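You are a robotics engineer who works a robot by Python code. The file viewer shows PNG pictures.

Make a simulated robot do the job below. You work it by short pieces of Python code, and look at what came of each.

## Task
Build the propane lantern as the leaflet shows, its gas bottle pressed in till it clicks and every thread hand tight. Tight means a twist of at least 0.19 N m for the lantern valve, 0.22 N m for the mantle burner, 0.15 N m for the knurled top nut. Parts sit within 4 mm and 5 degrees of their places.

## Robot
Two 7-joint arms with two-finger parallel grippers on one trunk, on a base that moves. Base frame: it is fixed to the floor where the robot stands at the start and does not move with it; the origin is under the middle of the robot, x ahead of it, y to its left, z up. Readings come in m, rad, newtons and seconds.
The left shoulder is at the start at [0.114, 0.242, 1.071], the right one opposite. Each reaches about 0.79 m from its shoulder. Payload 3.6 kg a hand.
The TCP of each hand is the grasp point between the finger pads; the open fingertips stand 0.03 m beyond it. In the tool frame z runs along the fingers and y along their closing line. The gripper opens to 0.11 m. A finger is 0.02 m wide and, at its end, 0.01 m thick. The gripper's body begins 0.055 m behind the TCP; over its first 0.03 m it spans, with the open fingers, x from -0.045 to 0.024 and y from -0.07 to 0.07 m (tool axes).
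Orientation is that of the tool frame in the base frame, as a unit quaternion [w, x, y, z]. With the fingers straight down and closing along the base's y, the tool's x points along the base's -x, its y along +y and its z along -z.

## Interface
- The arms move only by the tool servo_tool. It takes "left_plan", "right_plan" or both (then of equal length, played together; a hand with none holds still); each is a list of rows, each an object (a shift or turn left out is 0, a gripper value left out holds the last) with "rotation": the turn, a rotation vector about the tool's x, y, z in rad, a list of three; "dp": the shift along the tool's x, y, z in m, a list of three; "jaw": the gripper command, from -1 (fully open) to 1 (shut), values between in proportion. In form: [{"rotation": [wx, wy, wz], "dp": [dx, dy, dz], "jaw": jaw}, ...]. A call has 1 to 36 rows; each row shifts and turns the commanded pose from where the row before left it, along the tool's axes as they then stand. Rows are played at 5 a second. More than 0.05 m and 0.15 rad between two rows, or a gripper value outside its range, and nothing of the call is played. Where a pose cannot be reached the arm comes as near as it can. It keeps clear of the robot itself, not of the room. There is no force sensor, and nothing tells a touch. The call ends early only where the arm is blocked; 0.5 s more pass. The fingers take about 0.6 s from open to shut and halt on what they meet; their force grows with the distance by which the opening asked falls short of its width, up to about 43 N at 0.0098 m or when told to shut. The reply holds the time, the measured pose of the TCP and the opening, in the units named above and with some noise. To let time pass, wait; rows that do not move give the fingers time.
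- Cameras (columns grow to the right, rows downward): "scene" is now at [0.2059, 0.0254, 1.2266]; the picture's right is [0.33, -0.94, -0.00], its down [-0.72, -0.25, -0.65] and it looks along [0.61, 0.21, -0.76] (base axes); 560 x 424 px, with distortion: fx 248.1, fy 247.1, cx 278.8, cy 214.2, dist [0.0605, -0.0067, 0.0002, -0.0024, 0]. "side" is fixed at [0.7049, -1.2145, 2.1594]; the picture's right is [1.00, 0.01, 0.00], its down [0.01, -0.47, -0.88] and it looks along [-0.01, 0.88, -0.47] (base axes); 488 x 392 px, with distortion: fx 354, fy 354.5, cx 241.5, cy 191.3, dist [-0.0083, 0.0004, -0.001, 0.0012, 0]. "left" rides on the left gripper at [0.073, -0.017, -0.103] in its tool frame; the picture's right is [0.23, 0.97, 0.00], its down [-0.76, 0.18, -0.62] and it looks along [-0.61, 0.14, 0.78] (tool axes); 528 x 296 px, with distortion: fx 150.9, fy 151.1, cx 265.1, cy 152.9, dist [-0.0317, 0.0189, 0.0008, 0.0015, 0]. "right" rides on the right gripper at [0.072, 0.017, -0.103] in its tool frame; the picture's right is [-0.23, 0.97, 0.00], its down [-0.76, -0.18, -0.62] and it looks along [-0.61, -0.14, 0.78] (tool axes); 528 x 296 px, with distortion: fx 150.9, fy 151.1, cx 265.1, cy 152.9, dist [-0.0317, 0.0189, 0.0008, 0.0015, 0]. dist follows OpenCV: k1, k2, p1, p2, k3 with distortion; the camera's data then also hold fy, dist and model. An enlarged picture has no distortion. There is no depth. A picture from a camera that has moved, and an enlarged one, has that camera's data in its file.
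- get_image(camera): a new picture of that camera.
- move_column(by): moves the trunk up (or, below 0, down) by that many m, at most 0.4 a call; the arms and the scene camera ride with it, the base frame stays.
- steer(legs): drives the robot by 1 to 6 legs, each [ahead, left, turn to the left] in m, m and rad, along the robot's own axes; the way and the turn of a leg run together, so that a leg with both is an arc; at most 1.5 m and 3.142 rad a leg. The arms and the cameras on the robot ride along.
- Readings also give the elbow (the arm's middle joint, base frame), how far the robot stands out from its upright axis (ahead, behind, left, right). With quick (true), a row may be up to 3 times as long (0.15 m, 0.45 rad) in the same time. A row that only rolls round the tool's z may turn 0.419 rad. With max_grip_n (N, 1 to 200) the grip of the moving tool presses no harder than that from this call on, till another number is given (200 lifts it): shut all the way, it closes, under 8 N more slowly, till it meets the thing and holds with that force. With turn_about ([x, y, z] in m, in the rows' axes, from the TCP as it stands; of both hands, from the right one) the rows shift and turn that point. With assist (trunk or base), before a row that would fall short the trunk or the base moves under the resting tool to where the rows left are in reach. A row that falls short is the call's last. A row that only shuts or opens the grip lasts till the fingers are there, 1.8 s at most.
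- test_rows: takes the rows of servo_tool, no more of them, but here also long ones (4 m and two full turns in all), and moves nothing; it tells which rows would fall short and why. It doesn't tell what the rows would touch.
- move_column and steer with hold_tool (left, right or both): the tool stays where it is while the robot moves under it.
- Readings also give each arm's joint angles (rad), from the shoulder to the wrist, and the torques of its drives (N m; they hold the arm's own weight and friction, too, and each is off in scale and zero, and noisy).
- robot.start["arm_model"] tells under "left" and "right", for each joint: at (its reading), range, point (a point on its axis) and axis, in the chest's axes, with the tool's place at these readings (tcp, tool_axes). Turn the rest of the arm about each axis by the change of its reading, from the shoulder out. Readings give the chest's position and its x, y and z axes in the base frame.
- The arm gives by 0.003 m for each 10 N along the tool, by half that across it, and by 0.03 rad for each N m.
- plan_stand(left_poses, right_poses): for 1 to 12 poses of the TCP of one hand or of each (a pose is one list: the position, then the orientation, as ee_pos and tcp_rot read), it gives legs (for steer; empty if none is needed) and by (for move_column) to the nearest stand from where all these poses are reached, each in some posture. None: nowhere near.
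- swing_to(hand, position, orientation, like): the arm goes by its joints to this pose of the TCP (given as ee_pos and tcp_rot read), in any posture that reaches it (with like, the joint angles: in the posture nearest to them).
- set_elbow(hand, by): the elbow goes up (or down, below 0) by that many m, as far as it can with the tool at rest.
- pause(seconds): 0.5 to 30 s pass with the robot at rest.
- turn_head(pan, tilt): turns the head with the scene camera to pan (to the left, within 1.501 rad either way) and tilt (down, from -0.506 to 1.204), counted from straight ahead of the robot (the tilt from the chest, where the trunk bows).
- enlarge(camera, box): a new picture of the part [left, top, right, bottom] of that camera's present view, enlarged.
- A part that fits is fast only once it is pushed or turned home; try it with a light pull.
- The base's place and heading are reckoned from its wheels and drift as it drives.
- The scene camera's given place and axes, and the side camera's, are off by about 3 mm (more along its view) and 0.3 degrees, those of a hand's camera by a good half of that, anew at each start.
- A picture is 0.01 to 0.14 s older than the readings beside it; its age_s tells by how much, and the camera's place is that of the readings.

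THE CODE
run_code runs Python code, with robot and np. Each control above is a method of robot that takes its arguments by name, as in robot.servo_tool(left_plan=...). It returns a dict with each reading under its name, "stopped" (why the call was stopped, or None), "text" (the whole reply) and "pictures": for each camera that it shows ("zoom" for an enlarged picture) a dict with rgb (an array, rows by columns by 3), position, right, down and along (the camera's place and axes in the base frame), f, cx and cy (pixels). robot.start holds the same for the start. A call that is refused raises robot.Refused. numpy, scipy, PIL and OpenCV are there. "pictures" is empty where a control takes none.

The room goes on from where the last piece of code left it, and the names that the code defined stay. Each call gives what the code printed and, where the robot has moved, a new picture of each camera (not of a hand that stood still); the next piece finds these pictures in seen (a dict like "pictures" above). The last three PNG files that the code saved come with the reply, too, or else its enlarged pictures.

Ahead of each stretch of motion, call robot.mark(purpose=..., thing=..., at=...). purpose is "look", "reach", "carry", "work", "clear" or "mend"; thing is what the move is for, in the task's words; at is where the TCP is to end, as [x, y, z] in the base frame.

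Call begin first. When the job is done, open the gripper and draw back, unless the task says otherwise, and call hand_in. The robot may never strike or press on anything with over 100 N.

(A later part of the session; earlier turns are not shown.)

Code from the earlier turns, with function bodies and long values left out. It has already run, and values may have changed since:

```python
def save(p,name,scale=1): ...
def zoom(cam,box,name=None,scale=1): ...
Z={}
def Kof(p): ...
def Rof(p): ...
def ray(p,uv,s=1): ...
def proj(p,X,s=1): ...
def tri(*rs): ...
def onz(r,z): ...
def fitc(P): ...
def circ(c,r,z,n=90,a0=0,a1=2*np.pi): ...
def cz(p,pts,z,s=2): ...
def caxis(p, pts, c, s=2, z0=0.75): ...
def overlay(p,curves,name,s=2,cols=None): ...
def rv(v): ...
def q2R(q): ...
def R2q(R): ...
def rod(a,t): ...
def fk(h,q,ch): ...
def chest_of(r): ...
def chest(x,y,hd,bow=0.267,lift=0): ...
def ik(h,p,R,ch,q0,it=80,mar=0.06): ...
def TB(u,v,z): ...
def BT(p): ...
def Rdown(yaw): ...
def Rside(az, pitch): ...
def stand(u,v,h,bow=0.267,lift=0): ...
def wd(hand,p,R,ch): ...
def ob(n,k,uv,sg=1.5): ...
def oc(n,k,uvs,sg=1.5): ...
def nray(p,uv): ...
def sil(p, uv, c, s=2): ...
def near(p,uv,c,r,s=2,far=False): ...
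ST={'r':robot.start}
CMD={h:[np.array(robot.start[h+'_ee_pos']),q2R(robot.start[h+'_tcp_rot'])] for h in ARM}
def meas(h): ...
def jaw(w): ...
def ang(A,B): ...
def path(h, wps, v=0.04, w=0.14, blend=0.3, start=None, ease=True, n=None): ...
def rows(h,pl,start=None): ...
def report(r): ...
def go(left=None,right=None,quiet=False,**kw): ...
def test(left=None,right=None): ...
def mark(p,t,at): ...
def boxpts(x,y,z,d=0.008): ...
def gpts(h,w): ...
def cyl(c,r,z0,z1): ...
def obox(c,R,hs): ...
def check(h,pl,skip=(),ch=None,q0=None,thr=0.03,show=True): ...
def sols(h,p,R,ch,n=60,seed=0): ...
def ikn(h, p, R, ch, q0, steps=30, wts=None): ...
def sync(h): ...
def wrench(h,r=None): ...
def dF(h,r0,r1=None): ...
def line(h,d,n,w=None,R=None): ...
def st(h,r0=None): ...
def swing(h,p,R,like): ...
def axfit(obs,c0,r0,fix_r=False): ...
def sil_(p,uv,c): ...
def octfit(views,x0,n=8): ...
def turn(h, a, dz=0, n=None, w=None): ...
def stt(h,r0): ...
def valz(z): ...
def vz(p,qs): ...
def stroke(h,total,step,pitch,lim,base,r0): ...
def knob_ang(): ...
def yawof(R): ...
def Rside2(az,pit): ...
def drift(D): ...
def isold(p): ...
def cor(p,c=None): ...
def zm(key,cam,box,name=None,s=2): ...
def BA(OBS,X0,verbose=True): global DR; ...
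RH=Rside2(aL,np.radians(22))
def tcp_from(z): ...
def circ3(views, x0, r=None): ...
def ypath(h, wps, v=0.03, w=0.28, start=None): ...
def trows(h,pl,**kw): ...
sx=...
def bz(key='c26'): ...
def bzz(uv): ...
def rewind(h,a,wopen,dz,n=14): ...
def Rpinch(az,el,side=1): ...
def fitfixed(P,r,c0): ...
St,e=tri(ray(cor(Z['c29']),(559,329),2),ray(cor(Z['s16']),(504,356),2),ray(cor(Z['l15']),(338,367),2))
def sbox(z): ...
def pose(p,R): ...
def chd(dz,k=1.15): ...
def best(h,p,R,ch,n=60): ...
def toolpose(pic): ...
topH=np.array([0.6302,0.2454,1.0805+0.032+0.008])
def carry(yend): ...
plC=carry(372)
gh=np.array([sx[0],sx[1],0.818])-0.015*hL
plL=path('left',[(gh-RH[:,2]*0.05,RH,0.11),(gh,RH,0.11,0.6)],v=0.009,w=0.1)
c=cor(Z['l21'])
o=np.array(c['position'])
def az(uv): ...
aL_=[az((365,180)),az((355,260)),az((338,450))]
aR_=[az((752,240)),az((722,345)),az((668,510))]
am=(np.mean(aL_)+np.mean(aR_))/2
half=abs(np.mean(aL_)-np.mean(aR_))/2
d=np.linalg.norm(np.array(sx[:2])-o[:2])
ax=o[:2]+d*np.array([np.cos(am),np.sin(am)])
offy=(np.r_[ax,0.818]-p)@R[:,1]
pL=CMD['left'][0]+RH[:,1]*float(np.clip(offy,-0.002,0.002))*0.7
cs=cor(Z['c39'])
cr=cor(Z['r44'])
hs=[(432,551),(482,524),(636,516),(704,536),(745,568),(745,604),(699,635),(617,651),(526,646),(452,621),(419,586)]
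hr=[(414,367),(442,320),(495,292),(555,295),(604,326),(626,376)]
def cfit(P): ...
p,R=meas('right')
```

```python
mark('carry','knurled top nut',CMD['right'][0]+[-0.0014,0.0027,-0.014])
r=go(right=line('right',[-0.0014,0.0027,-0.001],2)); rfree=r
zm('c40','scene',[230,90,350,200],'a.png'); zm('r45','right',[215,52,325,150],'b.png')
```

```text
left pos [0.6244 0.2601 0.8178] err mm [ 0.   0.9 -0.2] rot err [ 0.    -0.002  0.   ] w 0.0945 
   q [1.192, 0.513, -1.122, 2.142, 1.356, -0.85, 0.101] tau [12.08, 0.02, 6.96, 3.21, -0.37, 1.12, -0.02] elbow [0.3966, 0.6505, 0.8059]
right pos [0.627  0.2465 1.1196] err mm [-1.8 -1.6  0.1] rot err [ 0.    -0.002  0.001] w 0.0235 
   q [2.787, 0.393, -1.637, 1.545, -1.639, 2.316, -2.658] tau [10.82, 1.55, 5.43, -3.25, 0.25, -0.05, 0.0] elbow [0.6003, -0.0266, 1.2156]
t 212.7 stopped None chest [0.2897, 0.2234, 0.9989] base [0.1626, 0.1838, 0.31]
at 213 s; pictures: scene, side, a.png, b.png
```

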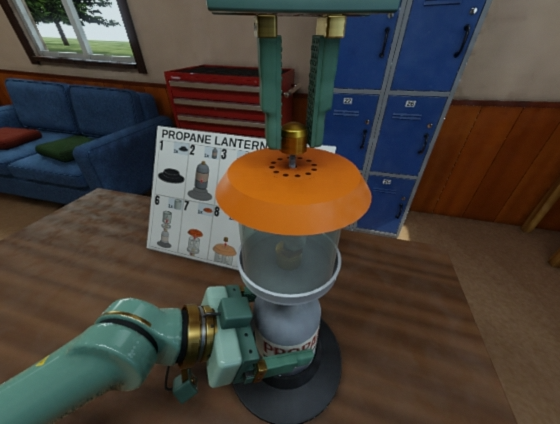

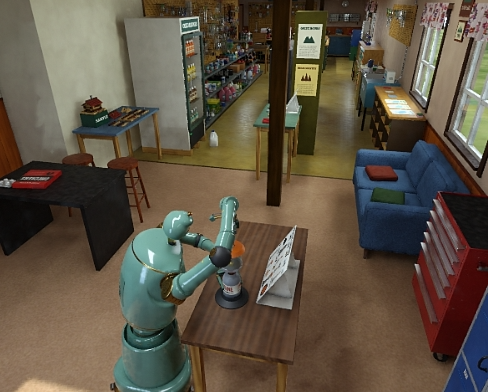

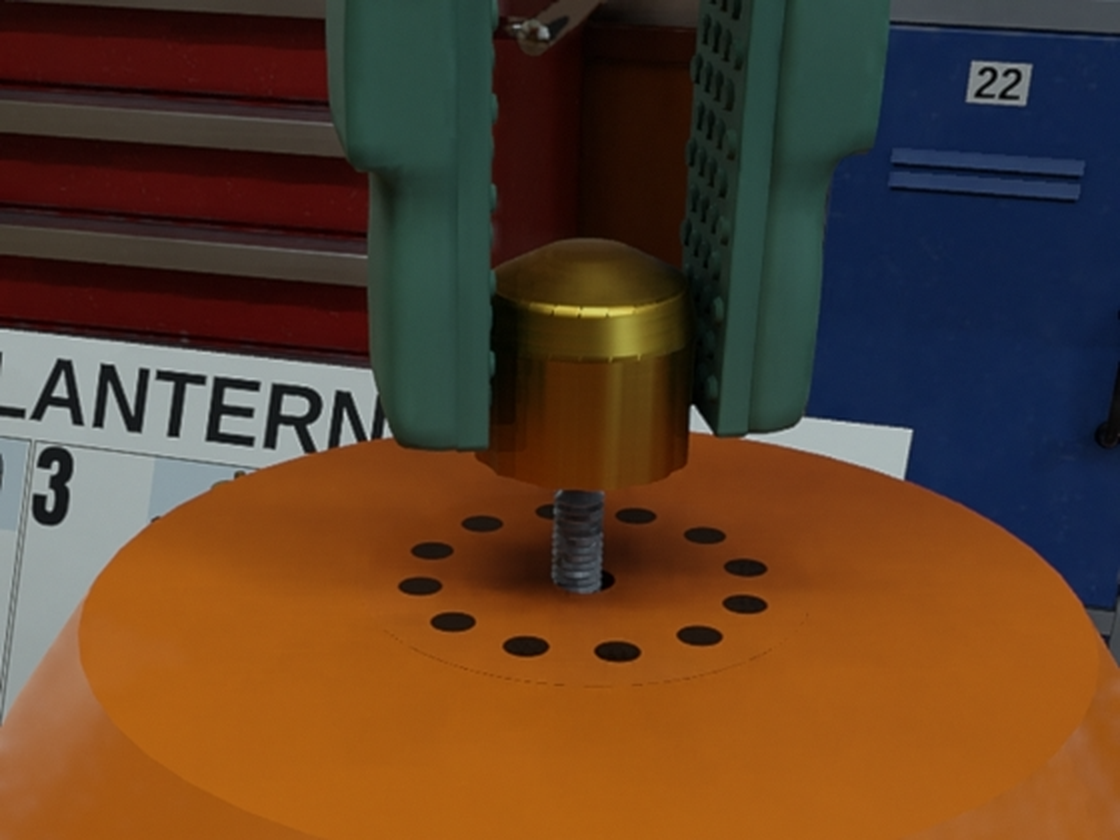

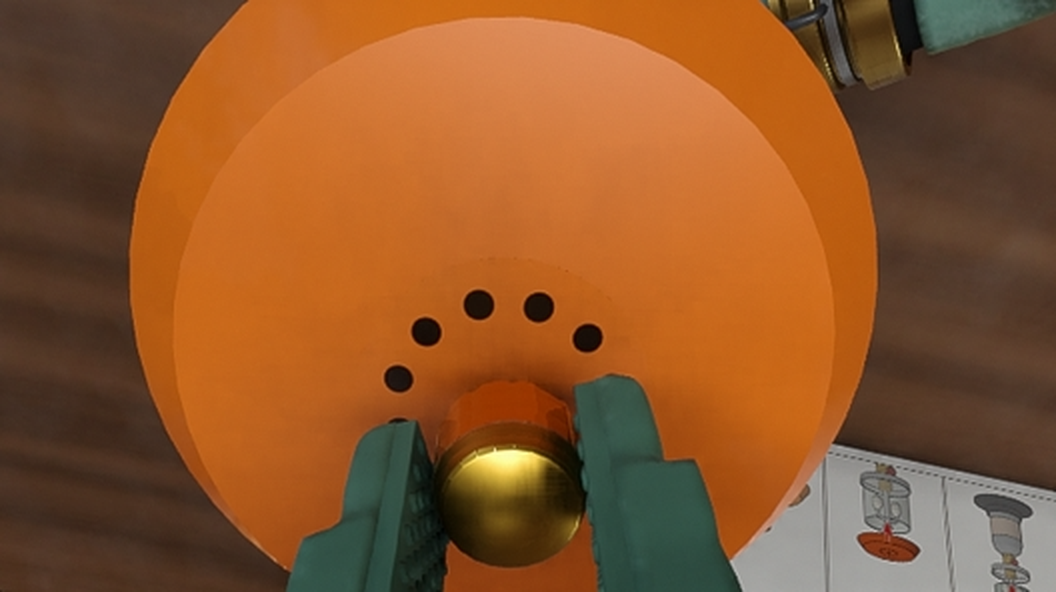

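```python
cr=cor(Z['r45']); hr=[(399,379),(426,332),(479,305),(539,307),(588,338)]
b_=cfit([onz(ray(cr,u,2),1.0677) for u in hr]); print(b_, 'stud',b_[0]+[-0.0016,0.0007],'nut',onz(ray(cr,(512,505),2),cr['position'][2]-0.103-0.0148))
r=go(right=line('right',[0,0,-0.007],3),quiet=True); st('right',rfree)
zm('c41','scene',[230,90,350,200],'a.png'); zm('r46','right',[215,52,325,150],'b.png')
```

```text
(array([0.6307, 0.2464]), np.float64(0.01988713133203394)) stud [0.6291 0.2471] nut [0.6297 0.2475 1.1022]
cmd z 1.1125 pos [0.628  0.2458 1.1127] err [-0.8 -2.3  0.2] rot [ 0.    -0.002  0.001] w 0.0235 F [-0.7  0.3 -0.5] [10.5, 1.08, 5.46, -3.56, 0.36, 0.09, -0.04] None
at 214 s; pictures: scene, right, side, a.png, b.png
```

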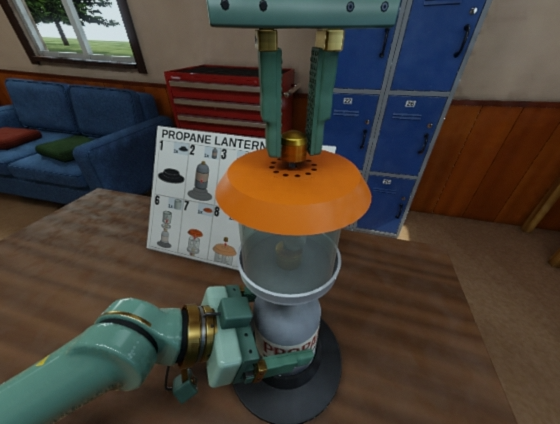

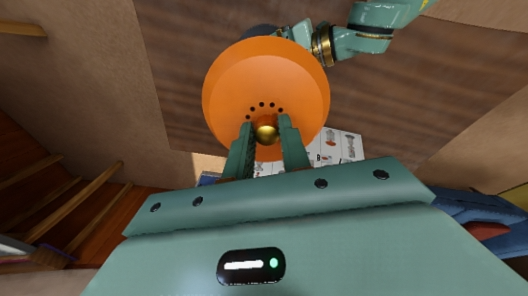

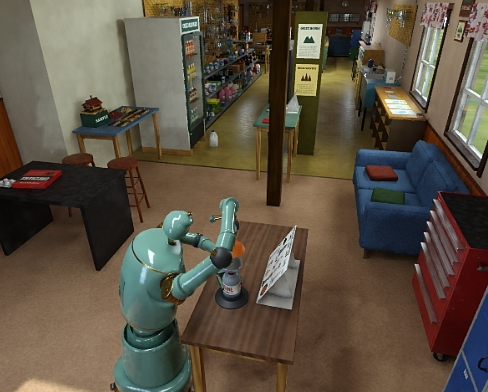

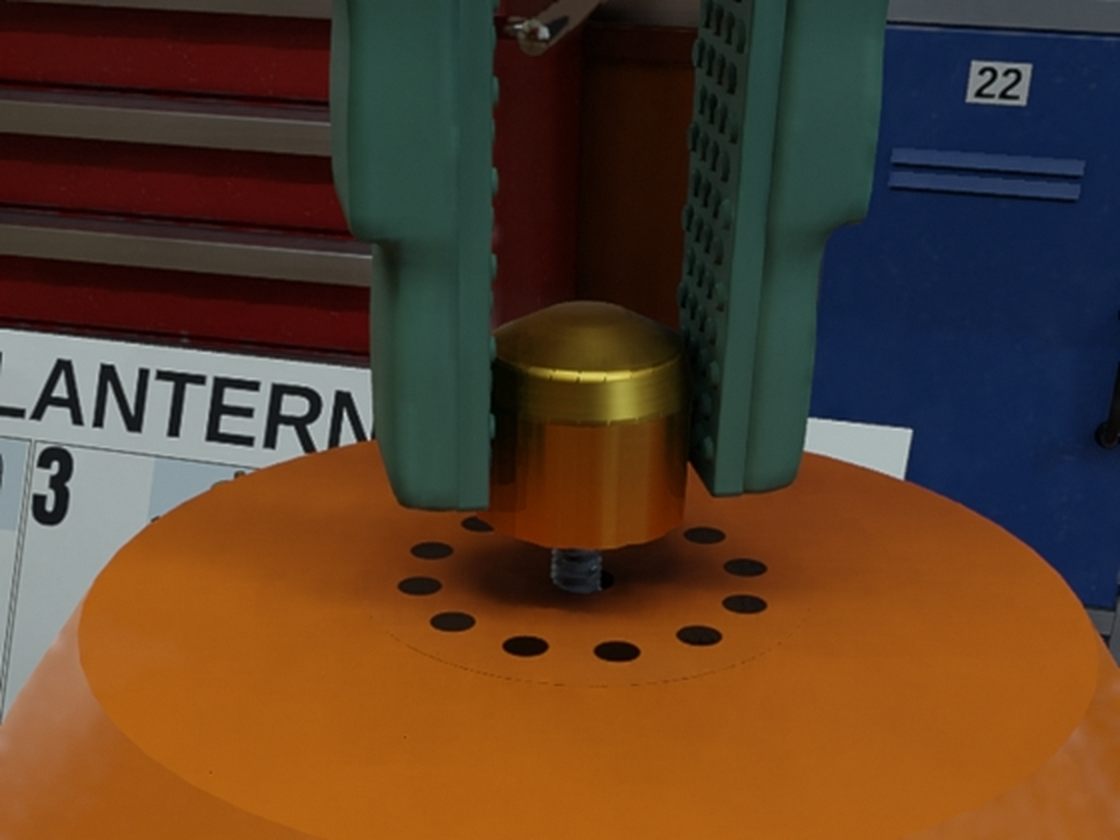

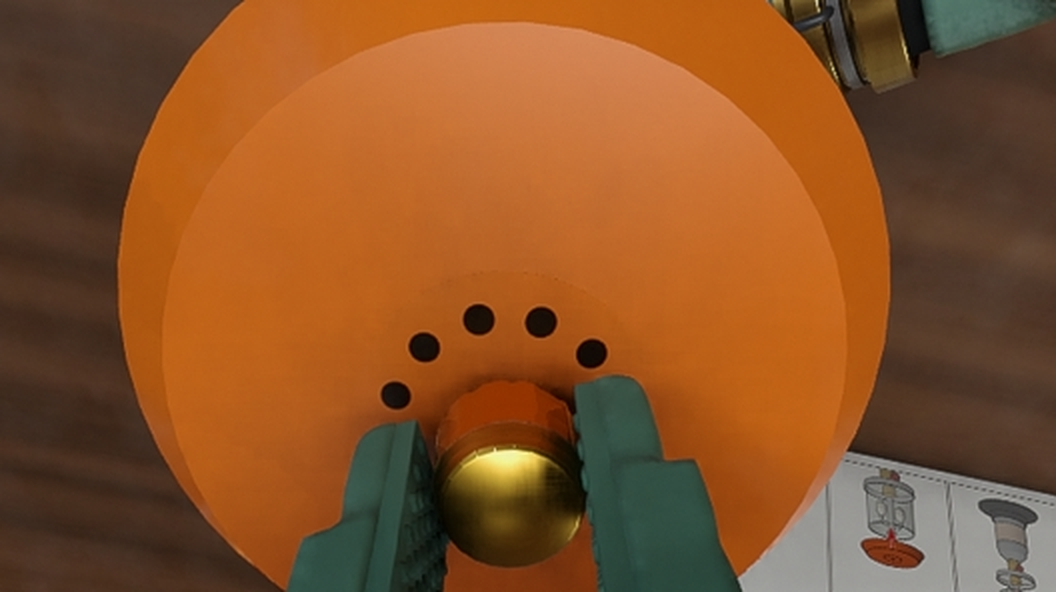

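```python
for dz in (0.004,0.0015,0.0015):
    r=go(right=line('right',[0,0,-dz],2 if dz>0.002 else 1),quiet=True); st('right',rfree)
    if dF('right',rfree)[2]<-3.5 or dF('right',rfree)[2]>3.5: break
zm('c42','scene',[230,90,350,200],'a.png'); zm('r47','right',[215,52,325,150],'b.png')
```

```text
cmd z 1.1085 pos [0.6296 0.2475 1.1087] err [ 0.8 -0.6  0.2] rot [ 0.    -0.002  0.003] w 0.0235 F [-0.3 -0.6  0.4] [11.14, 1.59, 5.4, -3.24, 0.3, 0.06, -0.02] None
cmd z 1.1070 pos [0.629  0.246  1.1064] err [ 0.2 -2.1 -0.6] rot [ 0.002 -0.004  0.001] w 0.0236 F [-1.9 -1.8 -2.8] [10.25, 1.27, 5.08, -2.22, 0.58, 0.39, 0.01] None
cmd z 1.1055 pos [0.6289 0.2462 1.1064] err [ 0.1 -1.9  0.9] rot [ 0.    -0.004  0.001] w 0.0235 F [-2.  -0.1 -5.6] [9.02, 0.54, 4.81, -2.02, 0.61, 0.25, 0.08] None
at 215 s; pictures: scene, right, side, a.png, b.png
```

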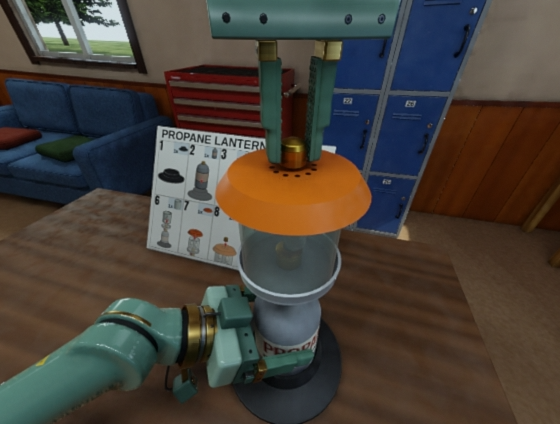

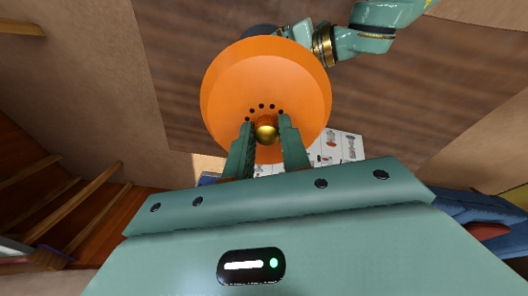

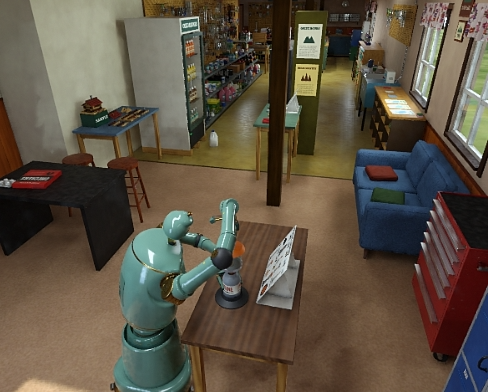

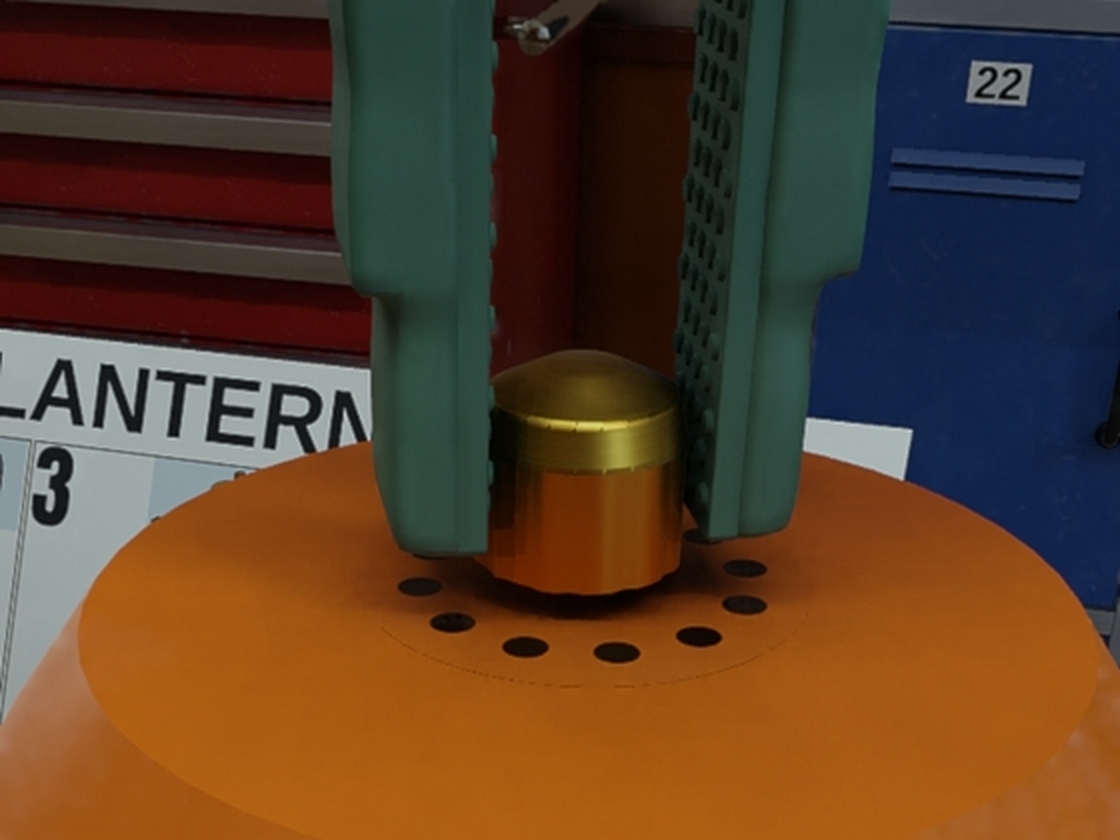

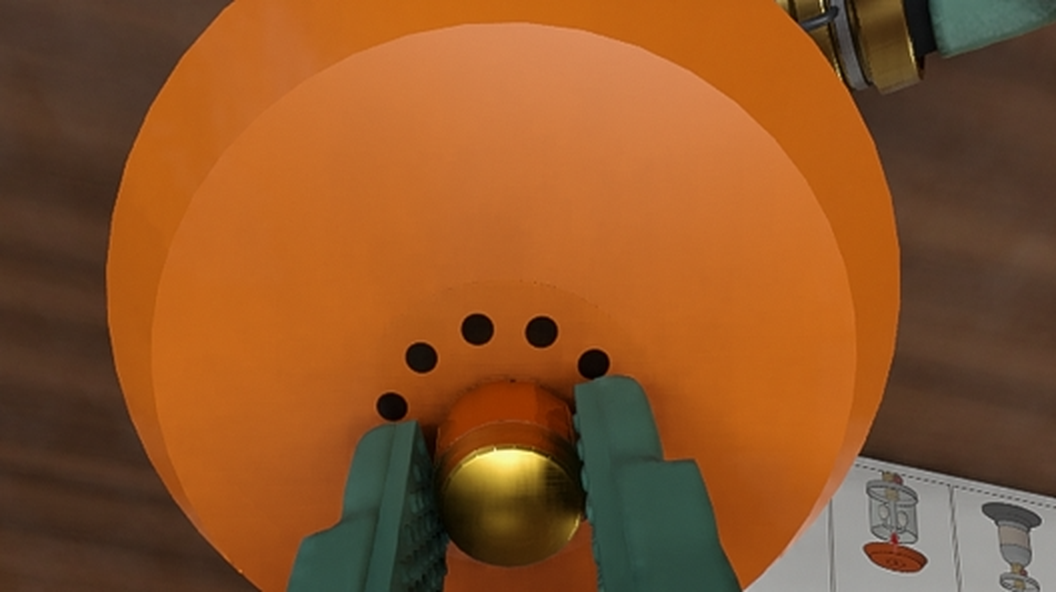

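```python
print([l for l in ST['r']['text'].split('\n') if 'allow' in l])
mark('work','knurled top nut',CMD['right'][0]+[0,0,-0.003])
tot=stroke('right',5.5,2.75,0.001,0.13,0.0,rfree)
zm('c43','scene',[230,90,350,200],'a.png'); zm('r48','right',[215,52,325,150],'b.png')
```

```text
["right joints allow a turn about the tool's z of: [5.76, -0.349]"]
z 1.1057 err [ 1.3 -2.   0.6] rot [ 0.008 -0.006  0.01 ] w 0.0235 q7 0.122 tau7 0.04 F [-7.5 -3.1 -6.6] None
z 1.1055 err [-0.2 -3.   0.9] rot [ 0.001 -0.006  0.004] w 0.0235 q7 2.803 tau7 0.04 F [-2.4  1.6 -3. ] None
turned 5.5 ["right joints allow a turn about the tool's z of: [0.349, -5.76]"]
at 219 s; pictures: scene, right, side, a.png, b.png
```

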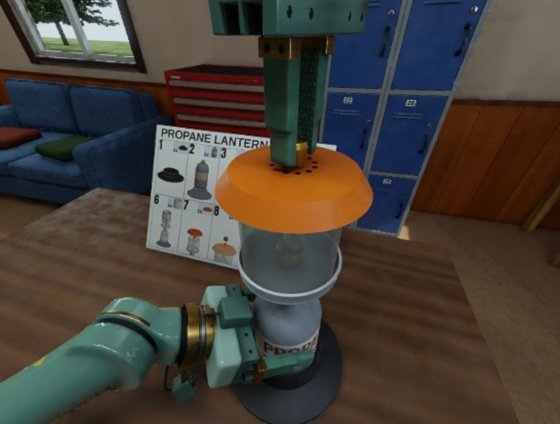

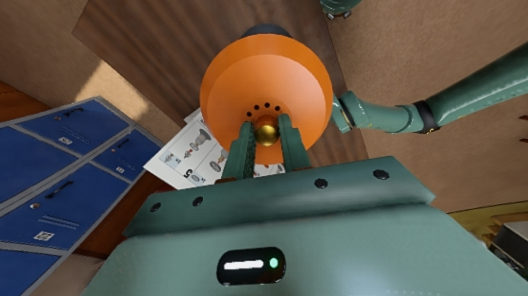

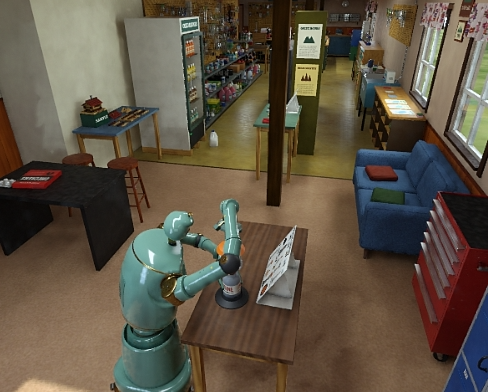

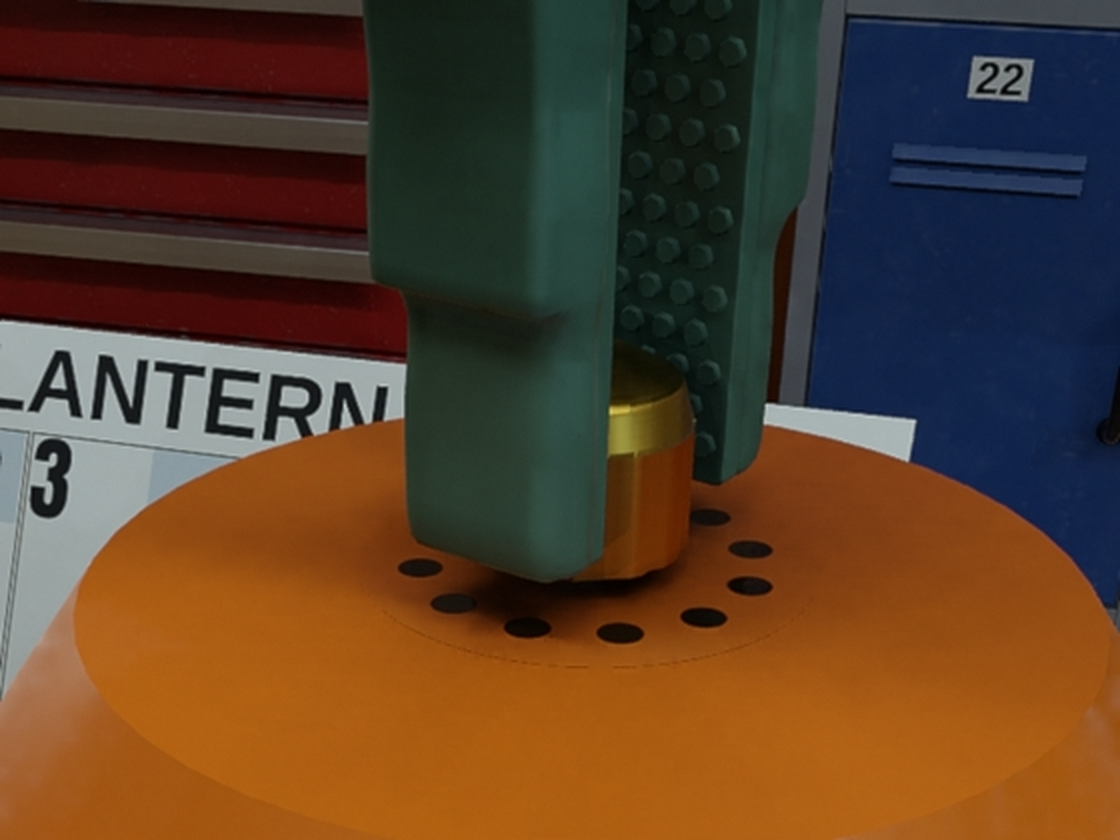

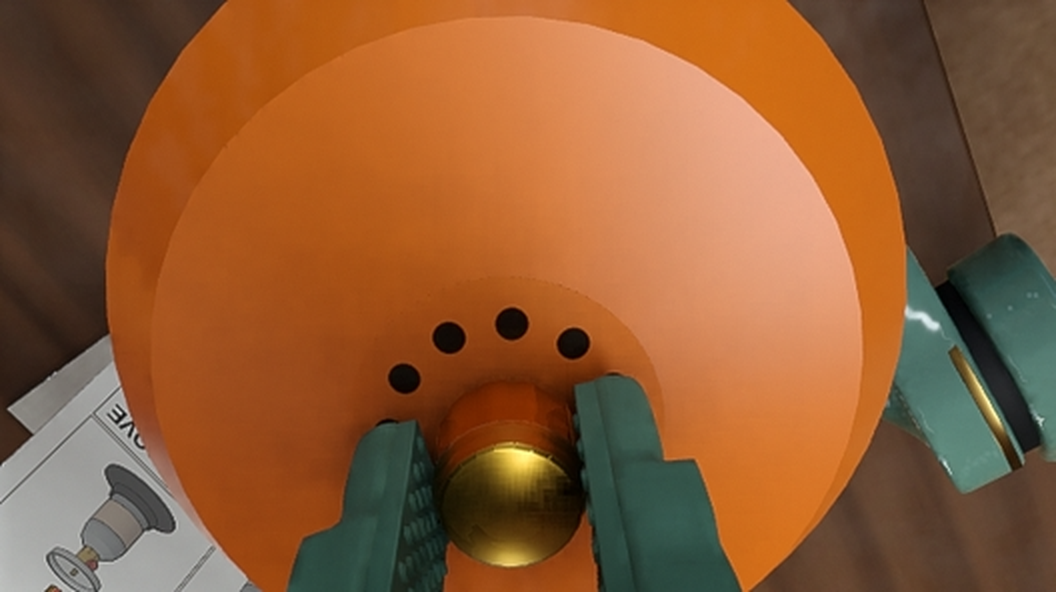

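```python
report(ST['r'])
def again(a,dzgrip=0.0):
    pl=rewind('right',a,0.036,0.0,n=14)
    pl=[pl[0]]+pl[2:]
    p,R,w=pl[-1]
    go(right=pl,quiet=True); r0=ST['r']; st('right')
    go(right=[(p+[0,0,dzgrip],R,0.0)],quiet=True); st('right',r0); return r0
r0=again(5.6)
zm('c44','scene',[230,90,350,200],'a.png'); zm('r49','right',[215,52,325,150],'b.png')
tot+=stroke('right',5.6,2.8,0.0009,0.13,0.0,r0)
zm('c45','scene',[230,90,350,200],'c.png')
```

```text
left pos [0.6245 0.26   0.8178] err mm [ 0.1  0.8 -0.2] rot err [ 0.001 -0.003 -0.003] w 0.0945 
   q [1.201, 0.511, -1.119, 2.149, 1.36, -0.857, 0.112] tau [12.54, -0.73, 7.0, 3.13, -0.05, 1.19, -0.09] elbow [0.4002, 0.6494, 0.8047]
right pos [0.6286 0.2451 1.1055] err mm [-0.2 -3.   0.9] rot err [ 0.001 -0.006  0.004] w 0.0235 
   q [2.58, 0.394, -1.367, 1.585, -1.977, 2.567, 2.803] tau [10.34, 0.33, 5.31, -1.68, 0.54, 0.09, 0.04] elbow [0.6365, -0.0159, 1.168]
t 218.9 stopped None chest [0.2899, 0.2243, 0.998] base [0.1625, 0.1838, 0.31]
cmd z 1.1046 pos [0.6294 0.2451 1.104 ] err [ 0.6 -3.  -0.6] rot [0.003 0.005 0.006] w 0.0357 F  [11.12, 0.78, 5.63, -2.89, 0.21, -0.01, 0.06] None
cmd z 1.1046 pos [0.629  0.2449 1.1034] err [ 0.2 -3.2 -1.2] rot [ 0.002 -0.002  0.004] w 0.0232 F [-0.1  1.  -0.9] [10.9, 0.22, 5.27, -3.05, 0.25, -0.07, 0.04] None
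z 1.1039 err [ 1.8 -1.9 -0.3] rot [ 0.009 -0.008  0.003] w 0.0231 q7 0.091 tau7 -0.04 F [-5.8 -2.9 -3.9] None
z 1.1017 err [ 0.9 -2.4 -2.1] rot [-0.006 -0.001  0.   ] w 0.0231 q7 2.813 tau7 -0.01 F [-4.   2.1  0.1] None
turned 5.6 ["right joints allow a turn about the tool's z of: [0.349, -5.76]"]
at 227 s; pictures: scene, right, side, a.png, b.png, c.png
```

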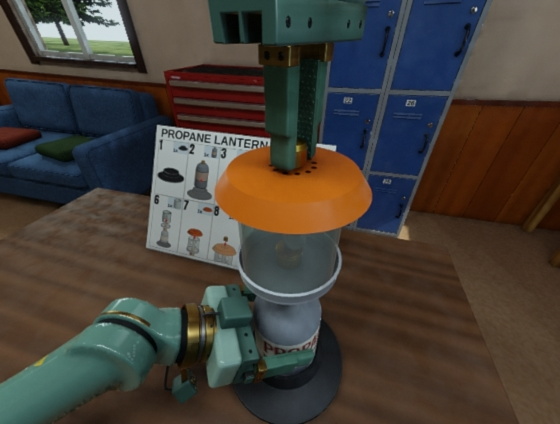

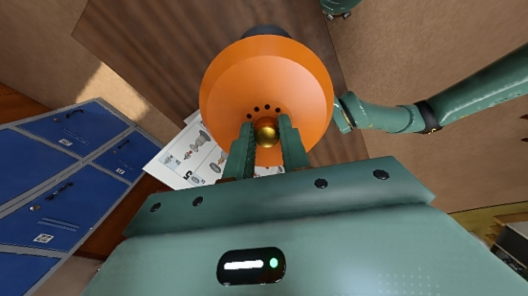

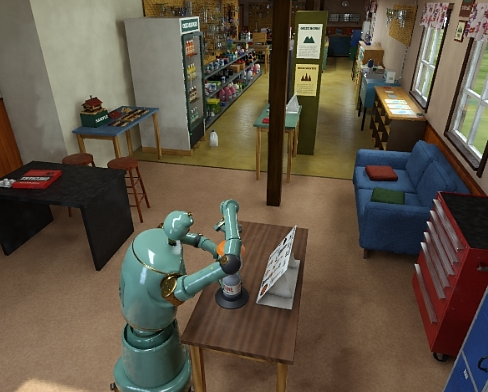

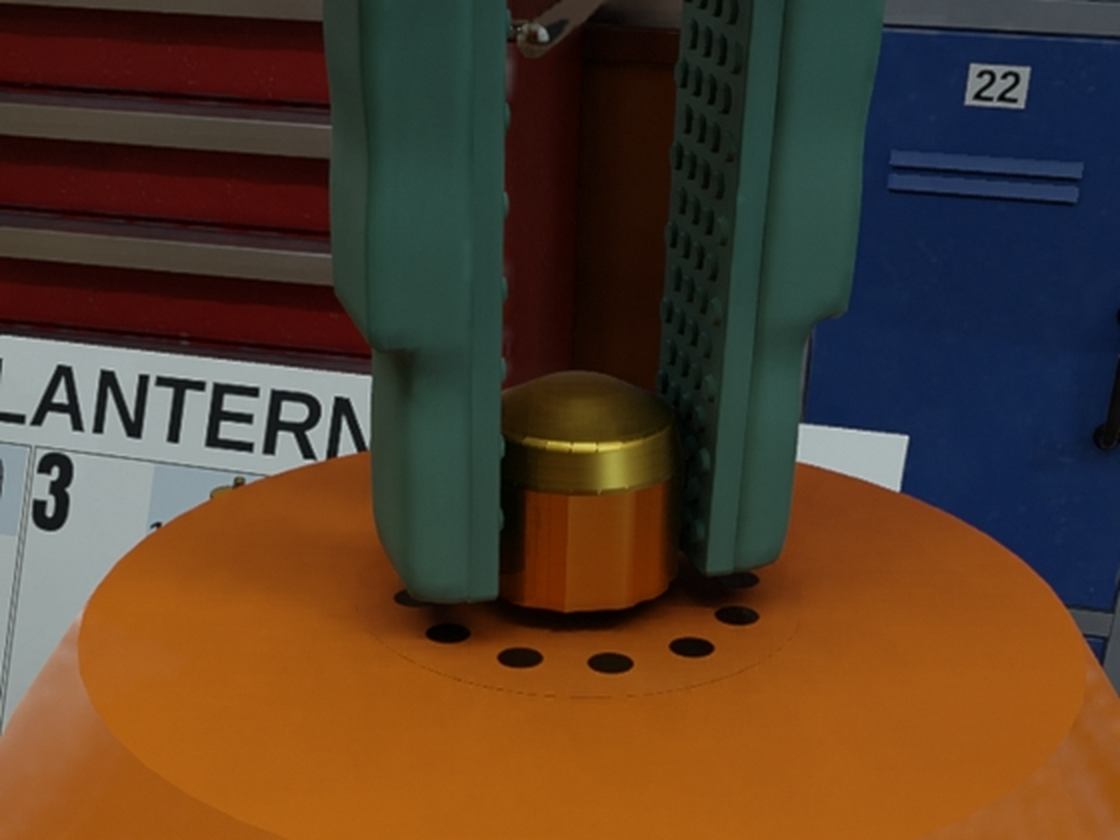

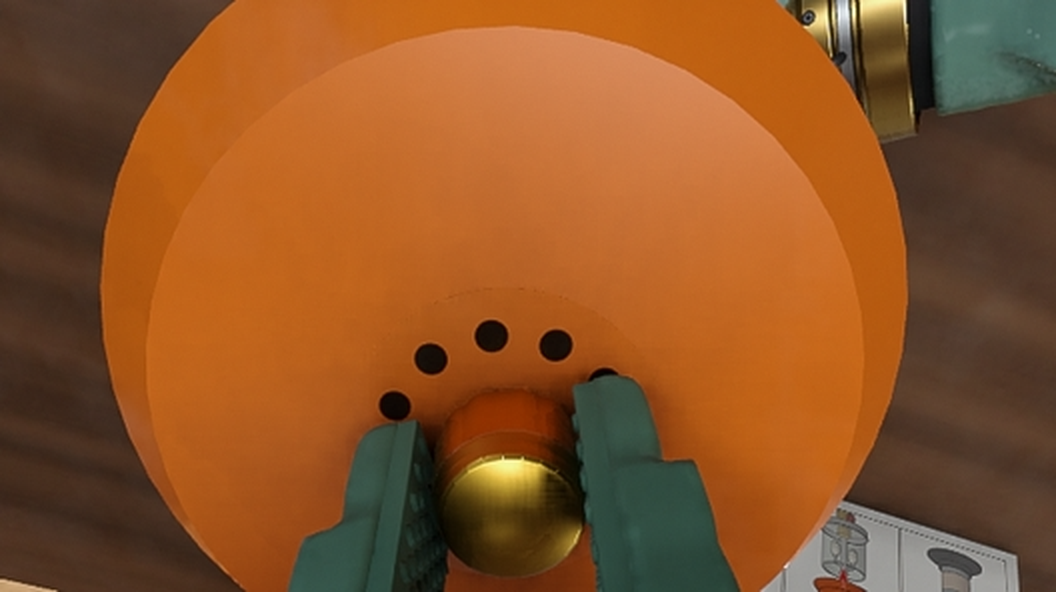

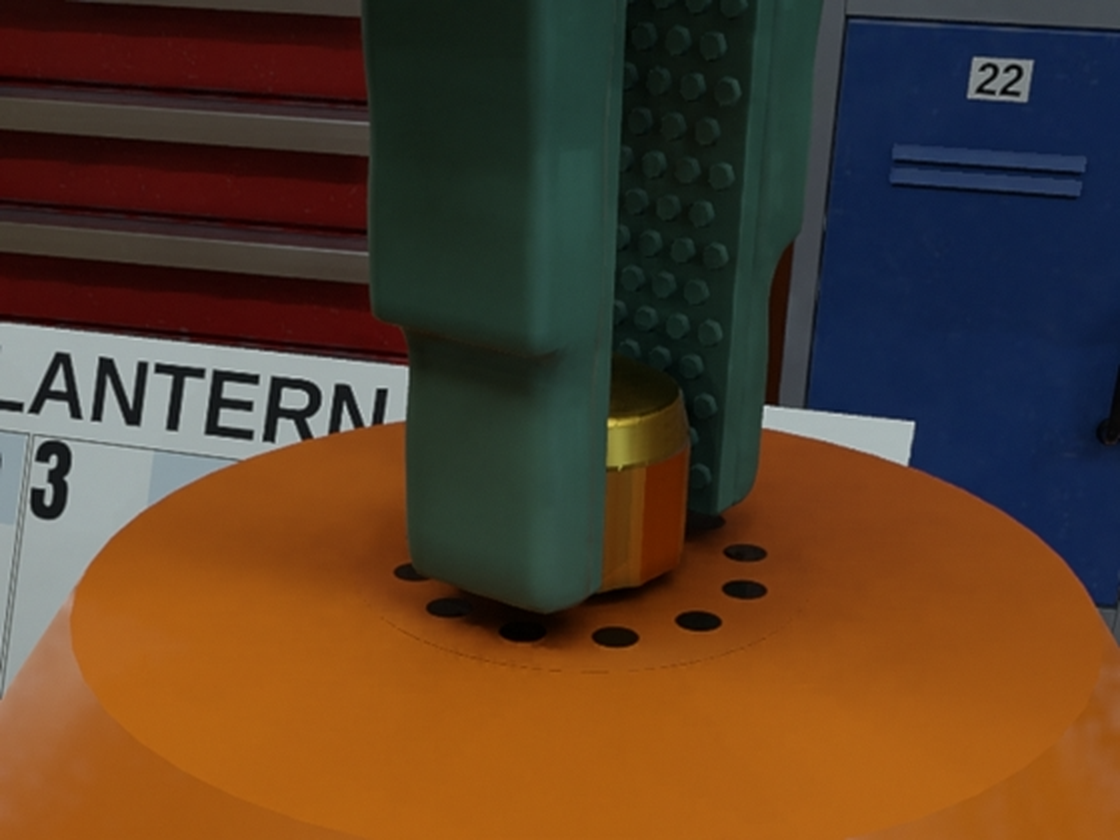

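```python
r0=again(5.6,0.0008)
zm('c46','scene',[230,90,350,200],'a.png')
tot+=stroke('right',5.6,2.8,0.0009,0.13,0.0,r0); print(tot)
zm('c47','scene',[230,90,350,200],'b.png'); zm('r50','right',[215,52,325,150],'c.png')
```

```text
cmd z 1.1038 pos [0.6296 0.2468 1.1028] err [ 0.8 -1.3 -1. ] rot [ 0.004 -0.001  0.006] w 0.0361 F  [10.82, 0.6, 5.04, -3.66, 0.24, 0.18, -0.05] None
cmd z 1.1046 pos [0.6276 0.2468 1.1021] err [-1.2 -1.3 -2.5] rot [0.004 0.003 0.004] w 0.0236 F [-0.3  0.9  3.3] [11.92, 0.75, 5.77, -4.32, 0.33, 0.1, -0.12] None
z 1.1031 err [ 1.8 -1.4 -1.1] rot [ 0.007 -0.008  0.003] w 0.0233 q7 0.096 tau7 0.08 F [-6.  -4.5  0.7] None
z 1.1012 err [ 1.2 -2.8 -2.6] rot [-0.003 -0.004 -0.001] w 0.0235 q7 2.841 tau7 0.06 F [-3.5  4.5  3.5] None
turned 5.6 ["right joints allow a turn about the tool's z of: [0.349, -5.76]"]
16.7
at 236 s; pictures: scene, side, a.png, b.png, c.png
```

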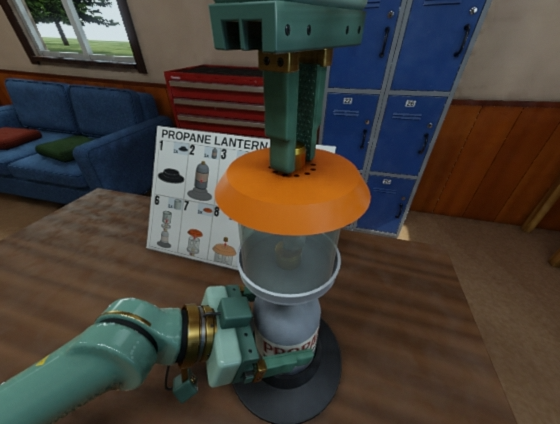

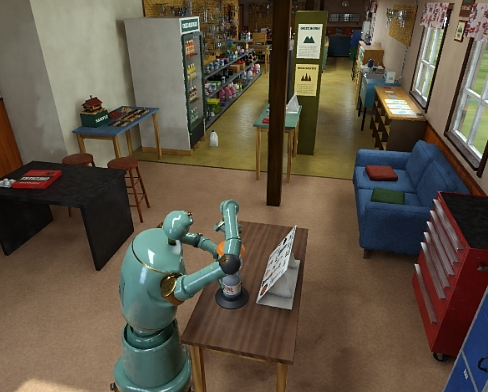

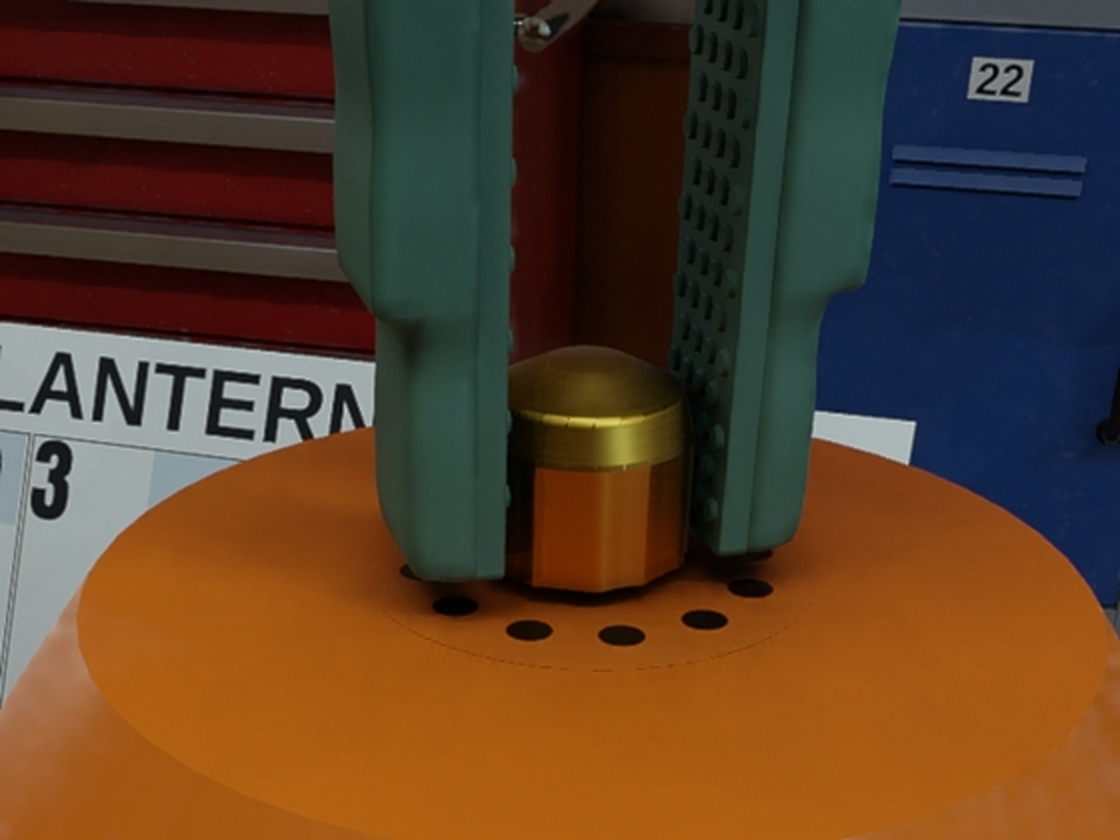

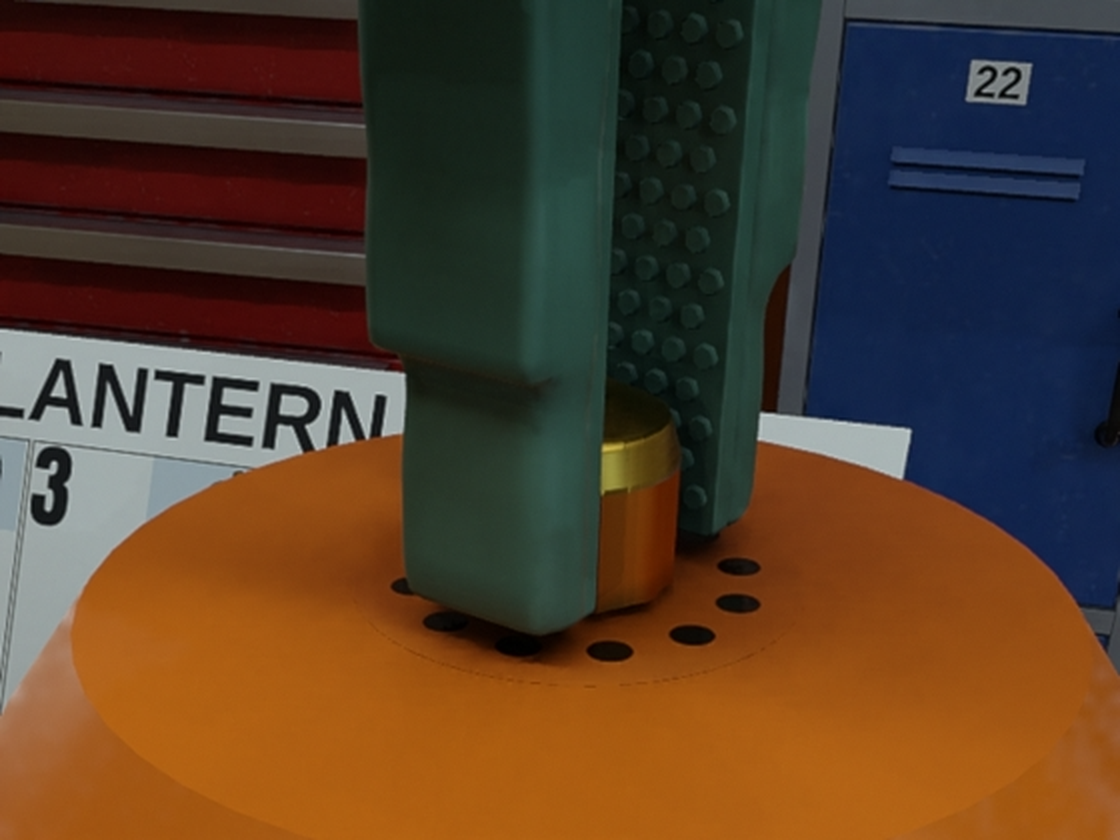

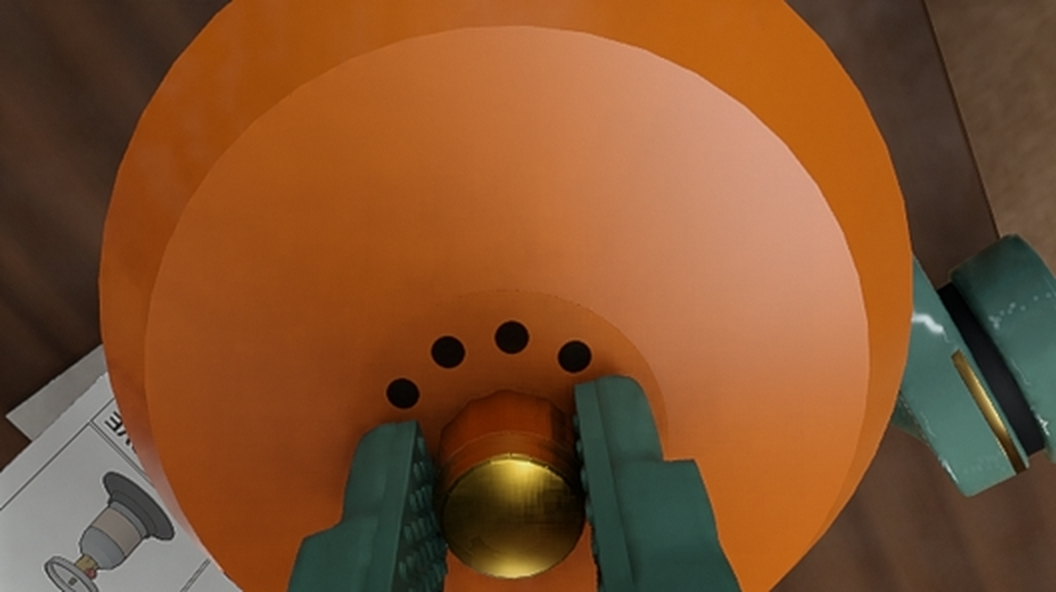

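```python
CMD['right'][0]=CMD['right'][0]+[0,0,-0.0005]
pl=rewind('right',3.82,0.036,0.0008,n=10); pl=[pl[0]]+pl[2:]
go(right=pl,quiet=True); r0=ST['r']; st('right')
go(right=[(CMD['right'][0],CMD['right'][1],0.0)],quiet=True); st('right',r0)
d=stroke('right',1.6,1.6,0.001,0.13,0.0,r0); tot+=d
if ST['r']['right_joint torques'][6]<0.13:
    d=stroke('right',1.05,0.15,0.001,0.15,0.0,r0); tot+=d
print(tot)
zm('c48','scene',[230,90,350,200],'a.png'); zm('r51','right',[215,52,325,150],'b.png')
```

```text
cmd z 1.1041 pos [0.6283 0.2463 1.1038] err [-0.5 -1.8 -0.3] rot [-0.003 -0.     0.007] w 0.0354 F  [10.93, 0.5, 5.34, -3.88, 0.15, 0.07, -0.01] None
cmd z 1.1041 pos [0.6293 0.2467 1.1024] err [ 0.5 -1.4 -1.7] rot [0.004 0.002 0.006] w 0.0235 F [-3.7  0.2  1.7] [11.7, 0.39, 6.81, -2.95, 0.86, 0.37, 0.01] None
z 1.1022 err [ 0.3 -1.5 -1.7] rot [ 0.002 -0.004  0.005] w 0.0232 q7 0.665 tau7 0.02 F [-3.9 -1.   0.6] None
turned 1.6 ["right joints allow a turn about the tool's z of: [2.443, -3.665]"]
z 1.1022 err [ 0.4 -1.6 -1.6] rot [ 0.006 -0.002  0.001] w 0.0232 q7 0.817 tau7 -0.01 F [-3.7 -1.6  1.5] None
z 1.1021 err [ 0.3 -1.6 -1.7] rot [ 0.004 -0.     0.003] w 0.0232 q7 0.963 tau7 -0.03 F [-4.4 -0.4  0.4] None
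z 1.1021 err [ 0.2 -1.6 -1.7] rot [ 0.003 -0.005  0.005] w 0.0232 q7 1.11 tau7 0.01 F [-4.6  0.   2.2] None
z 1.1021 err [ 0.3 -1.5 -1.7] rot [0.002 0.001 0.003] w 0.0232 q7 1.258 tau7 0.07 F [-3.3 -1.9  0.8] None
z 1.1021 err [ 0.2 -1.6 -1.6] rot [ 0.006 -0.002  0.004] w 0.0232 q7 1.408 tau7 0.03 F [-4.1 -1.   0.5] None
z 1.1020 err [ 0.2 -1.6 -1.7] rot [ 0.005 -0.004  0.004] w 0.0232 q7 1.557 tau7 0.01 F [-4.4 -0.2  0.1] None
z 1.1020 err [ 0.2 -1.6 -1.7] rot [0.007 0.001 0.005] w 0.0232 q7 1.703 tau7 -0.01 F [-4.5  0.1  0.3] None
turned 1.05 ["right joints allow a turn about the tool's z of: [1.396, -4.712]"]
19.35
at 245 s; pictures: scene, right, side, a.png, b.png
```

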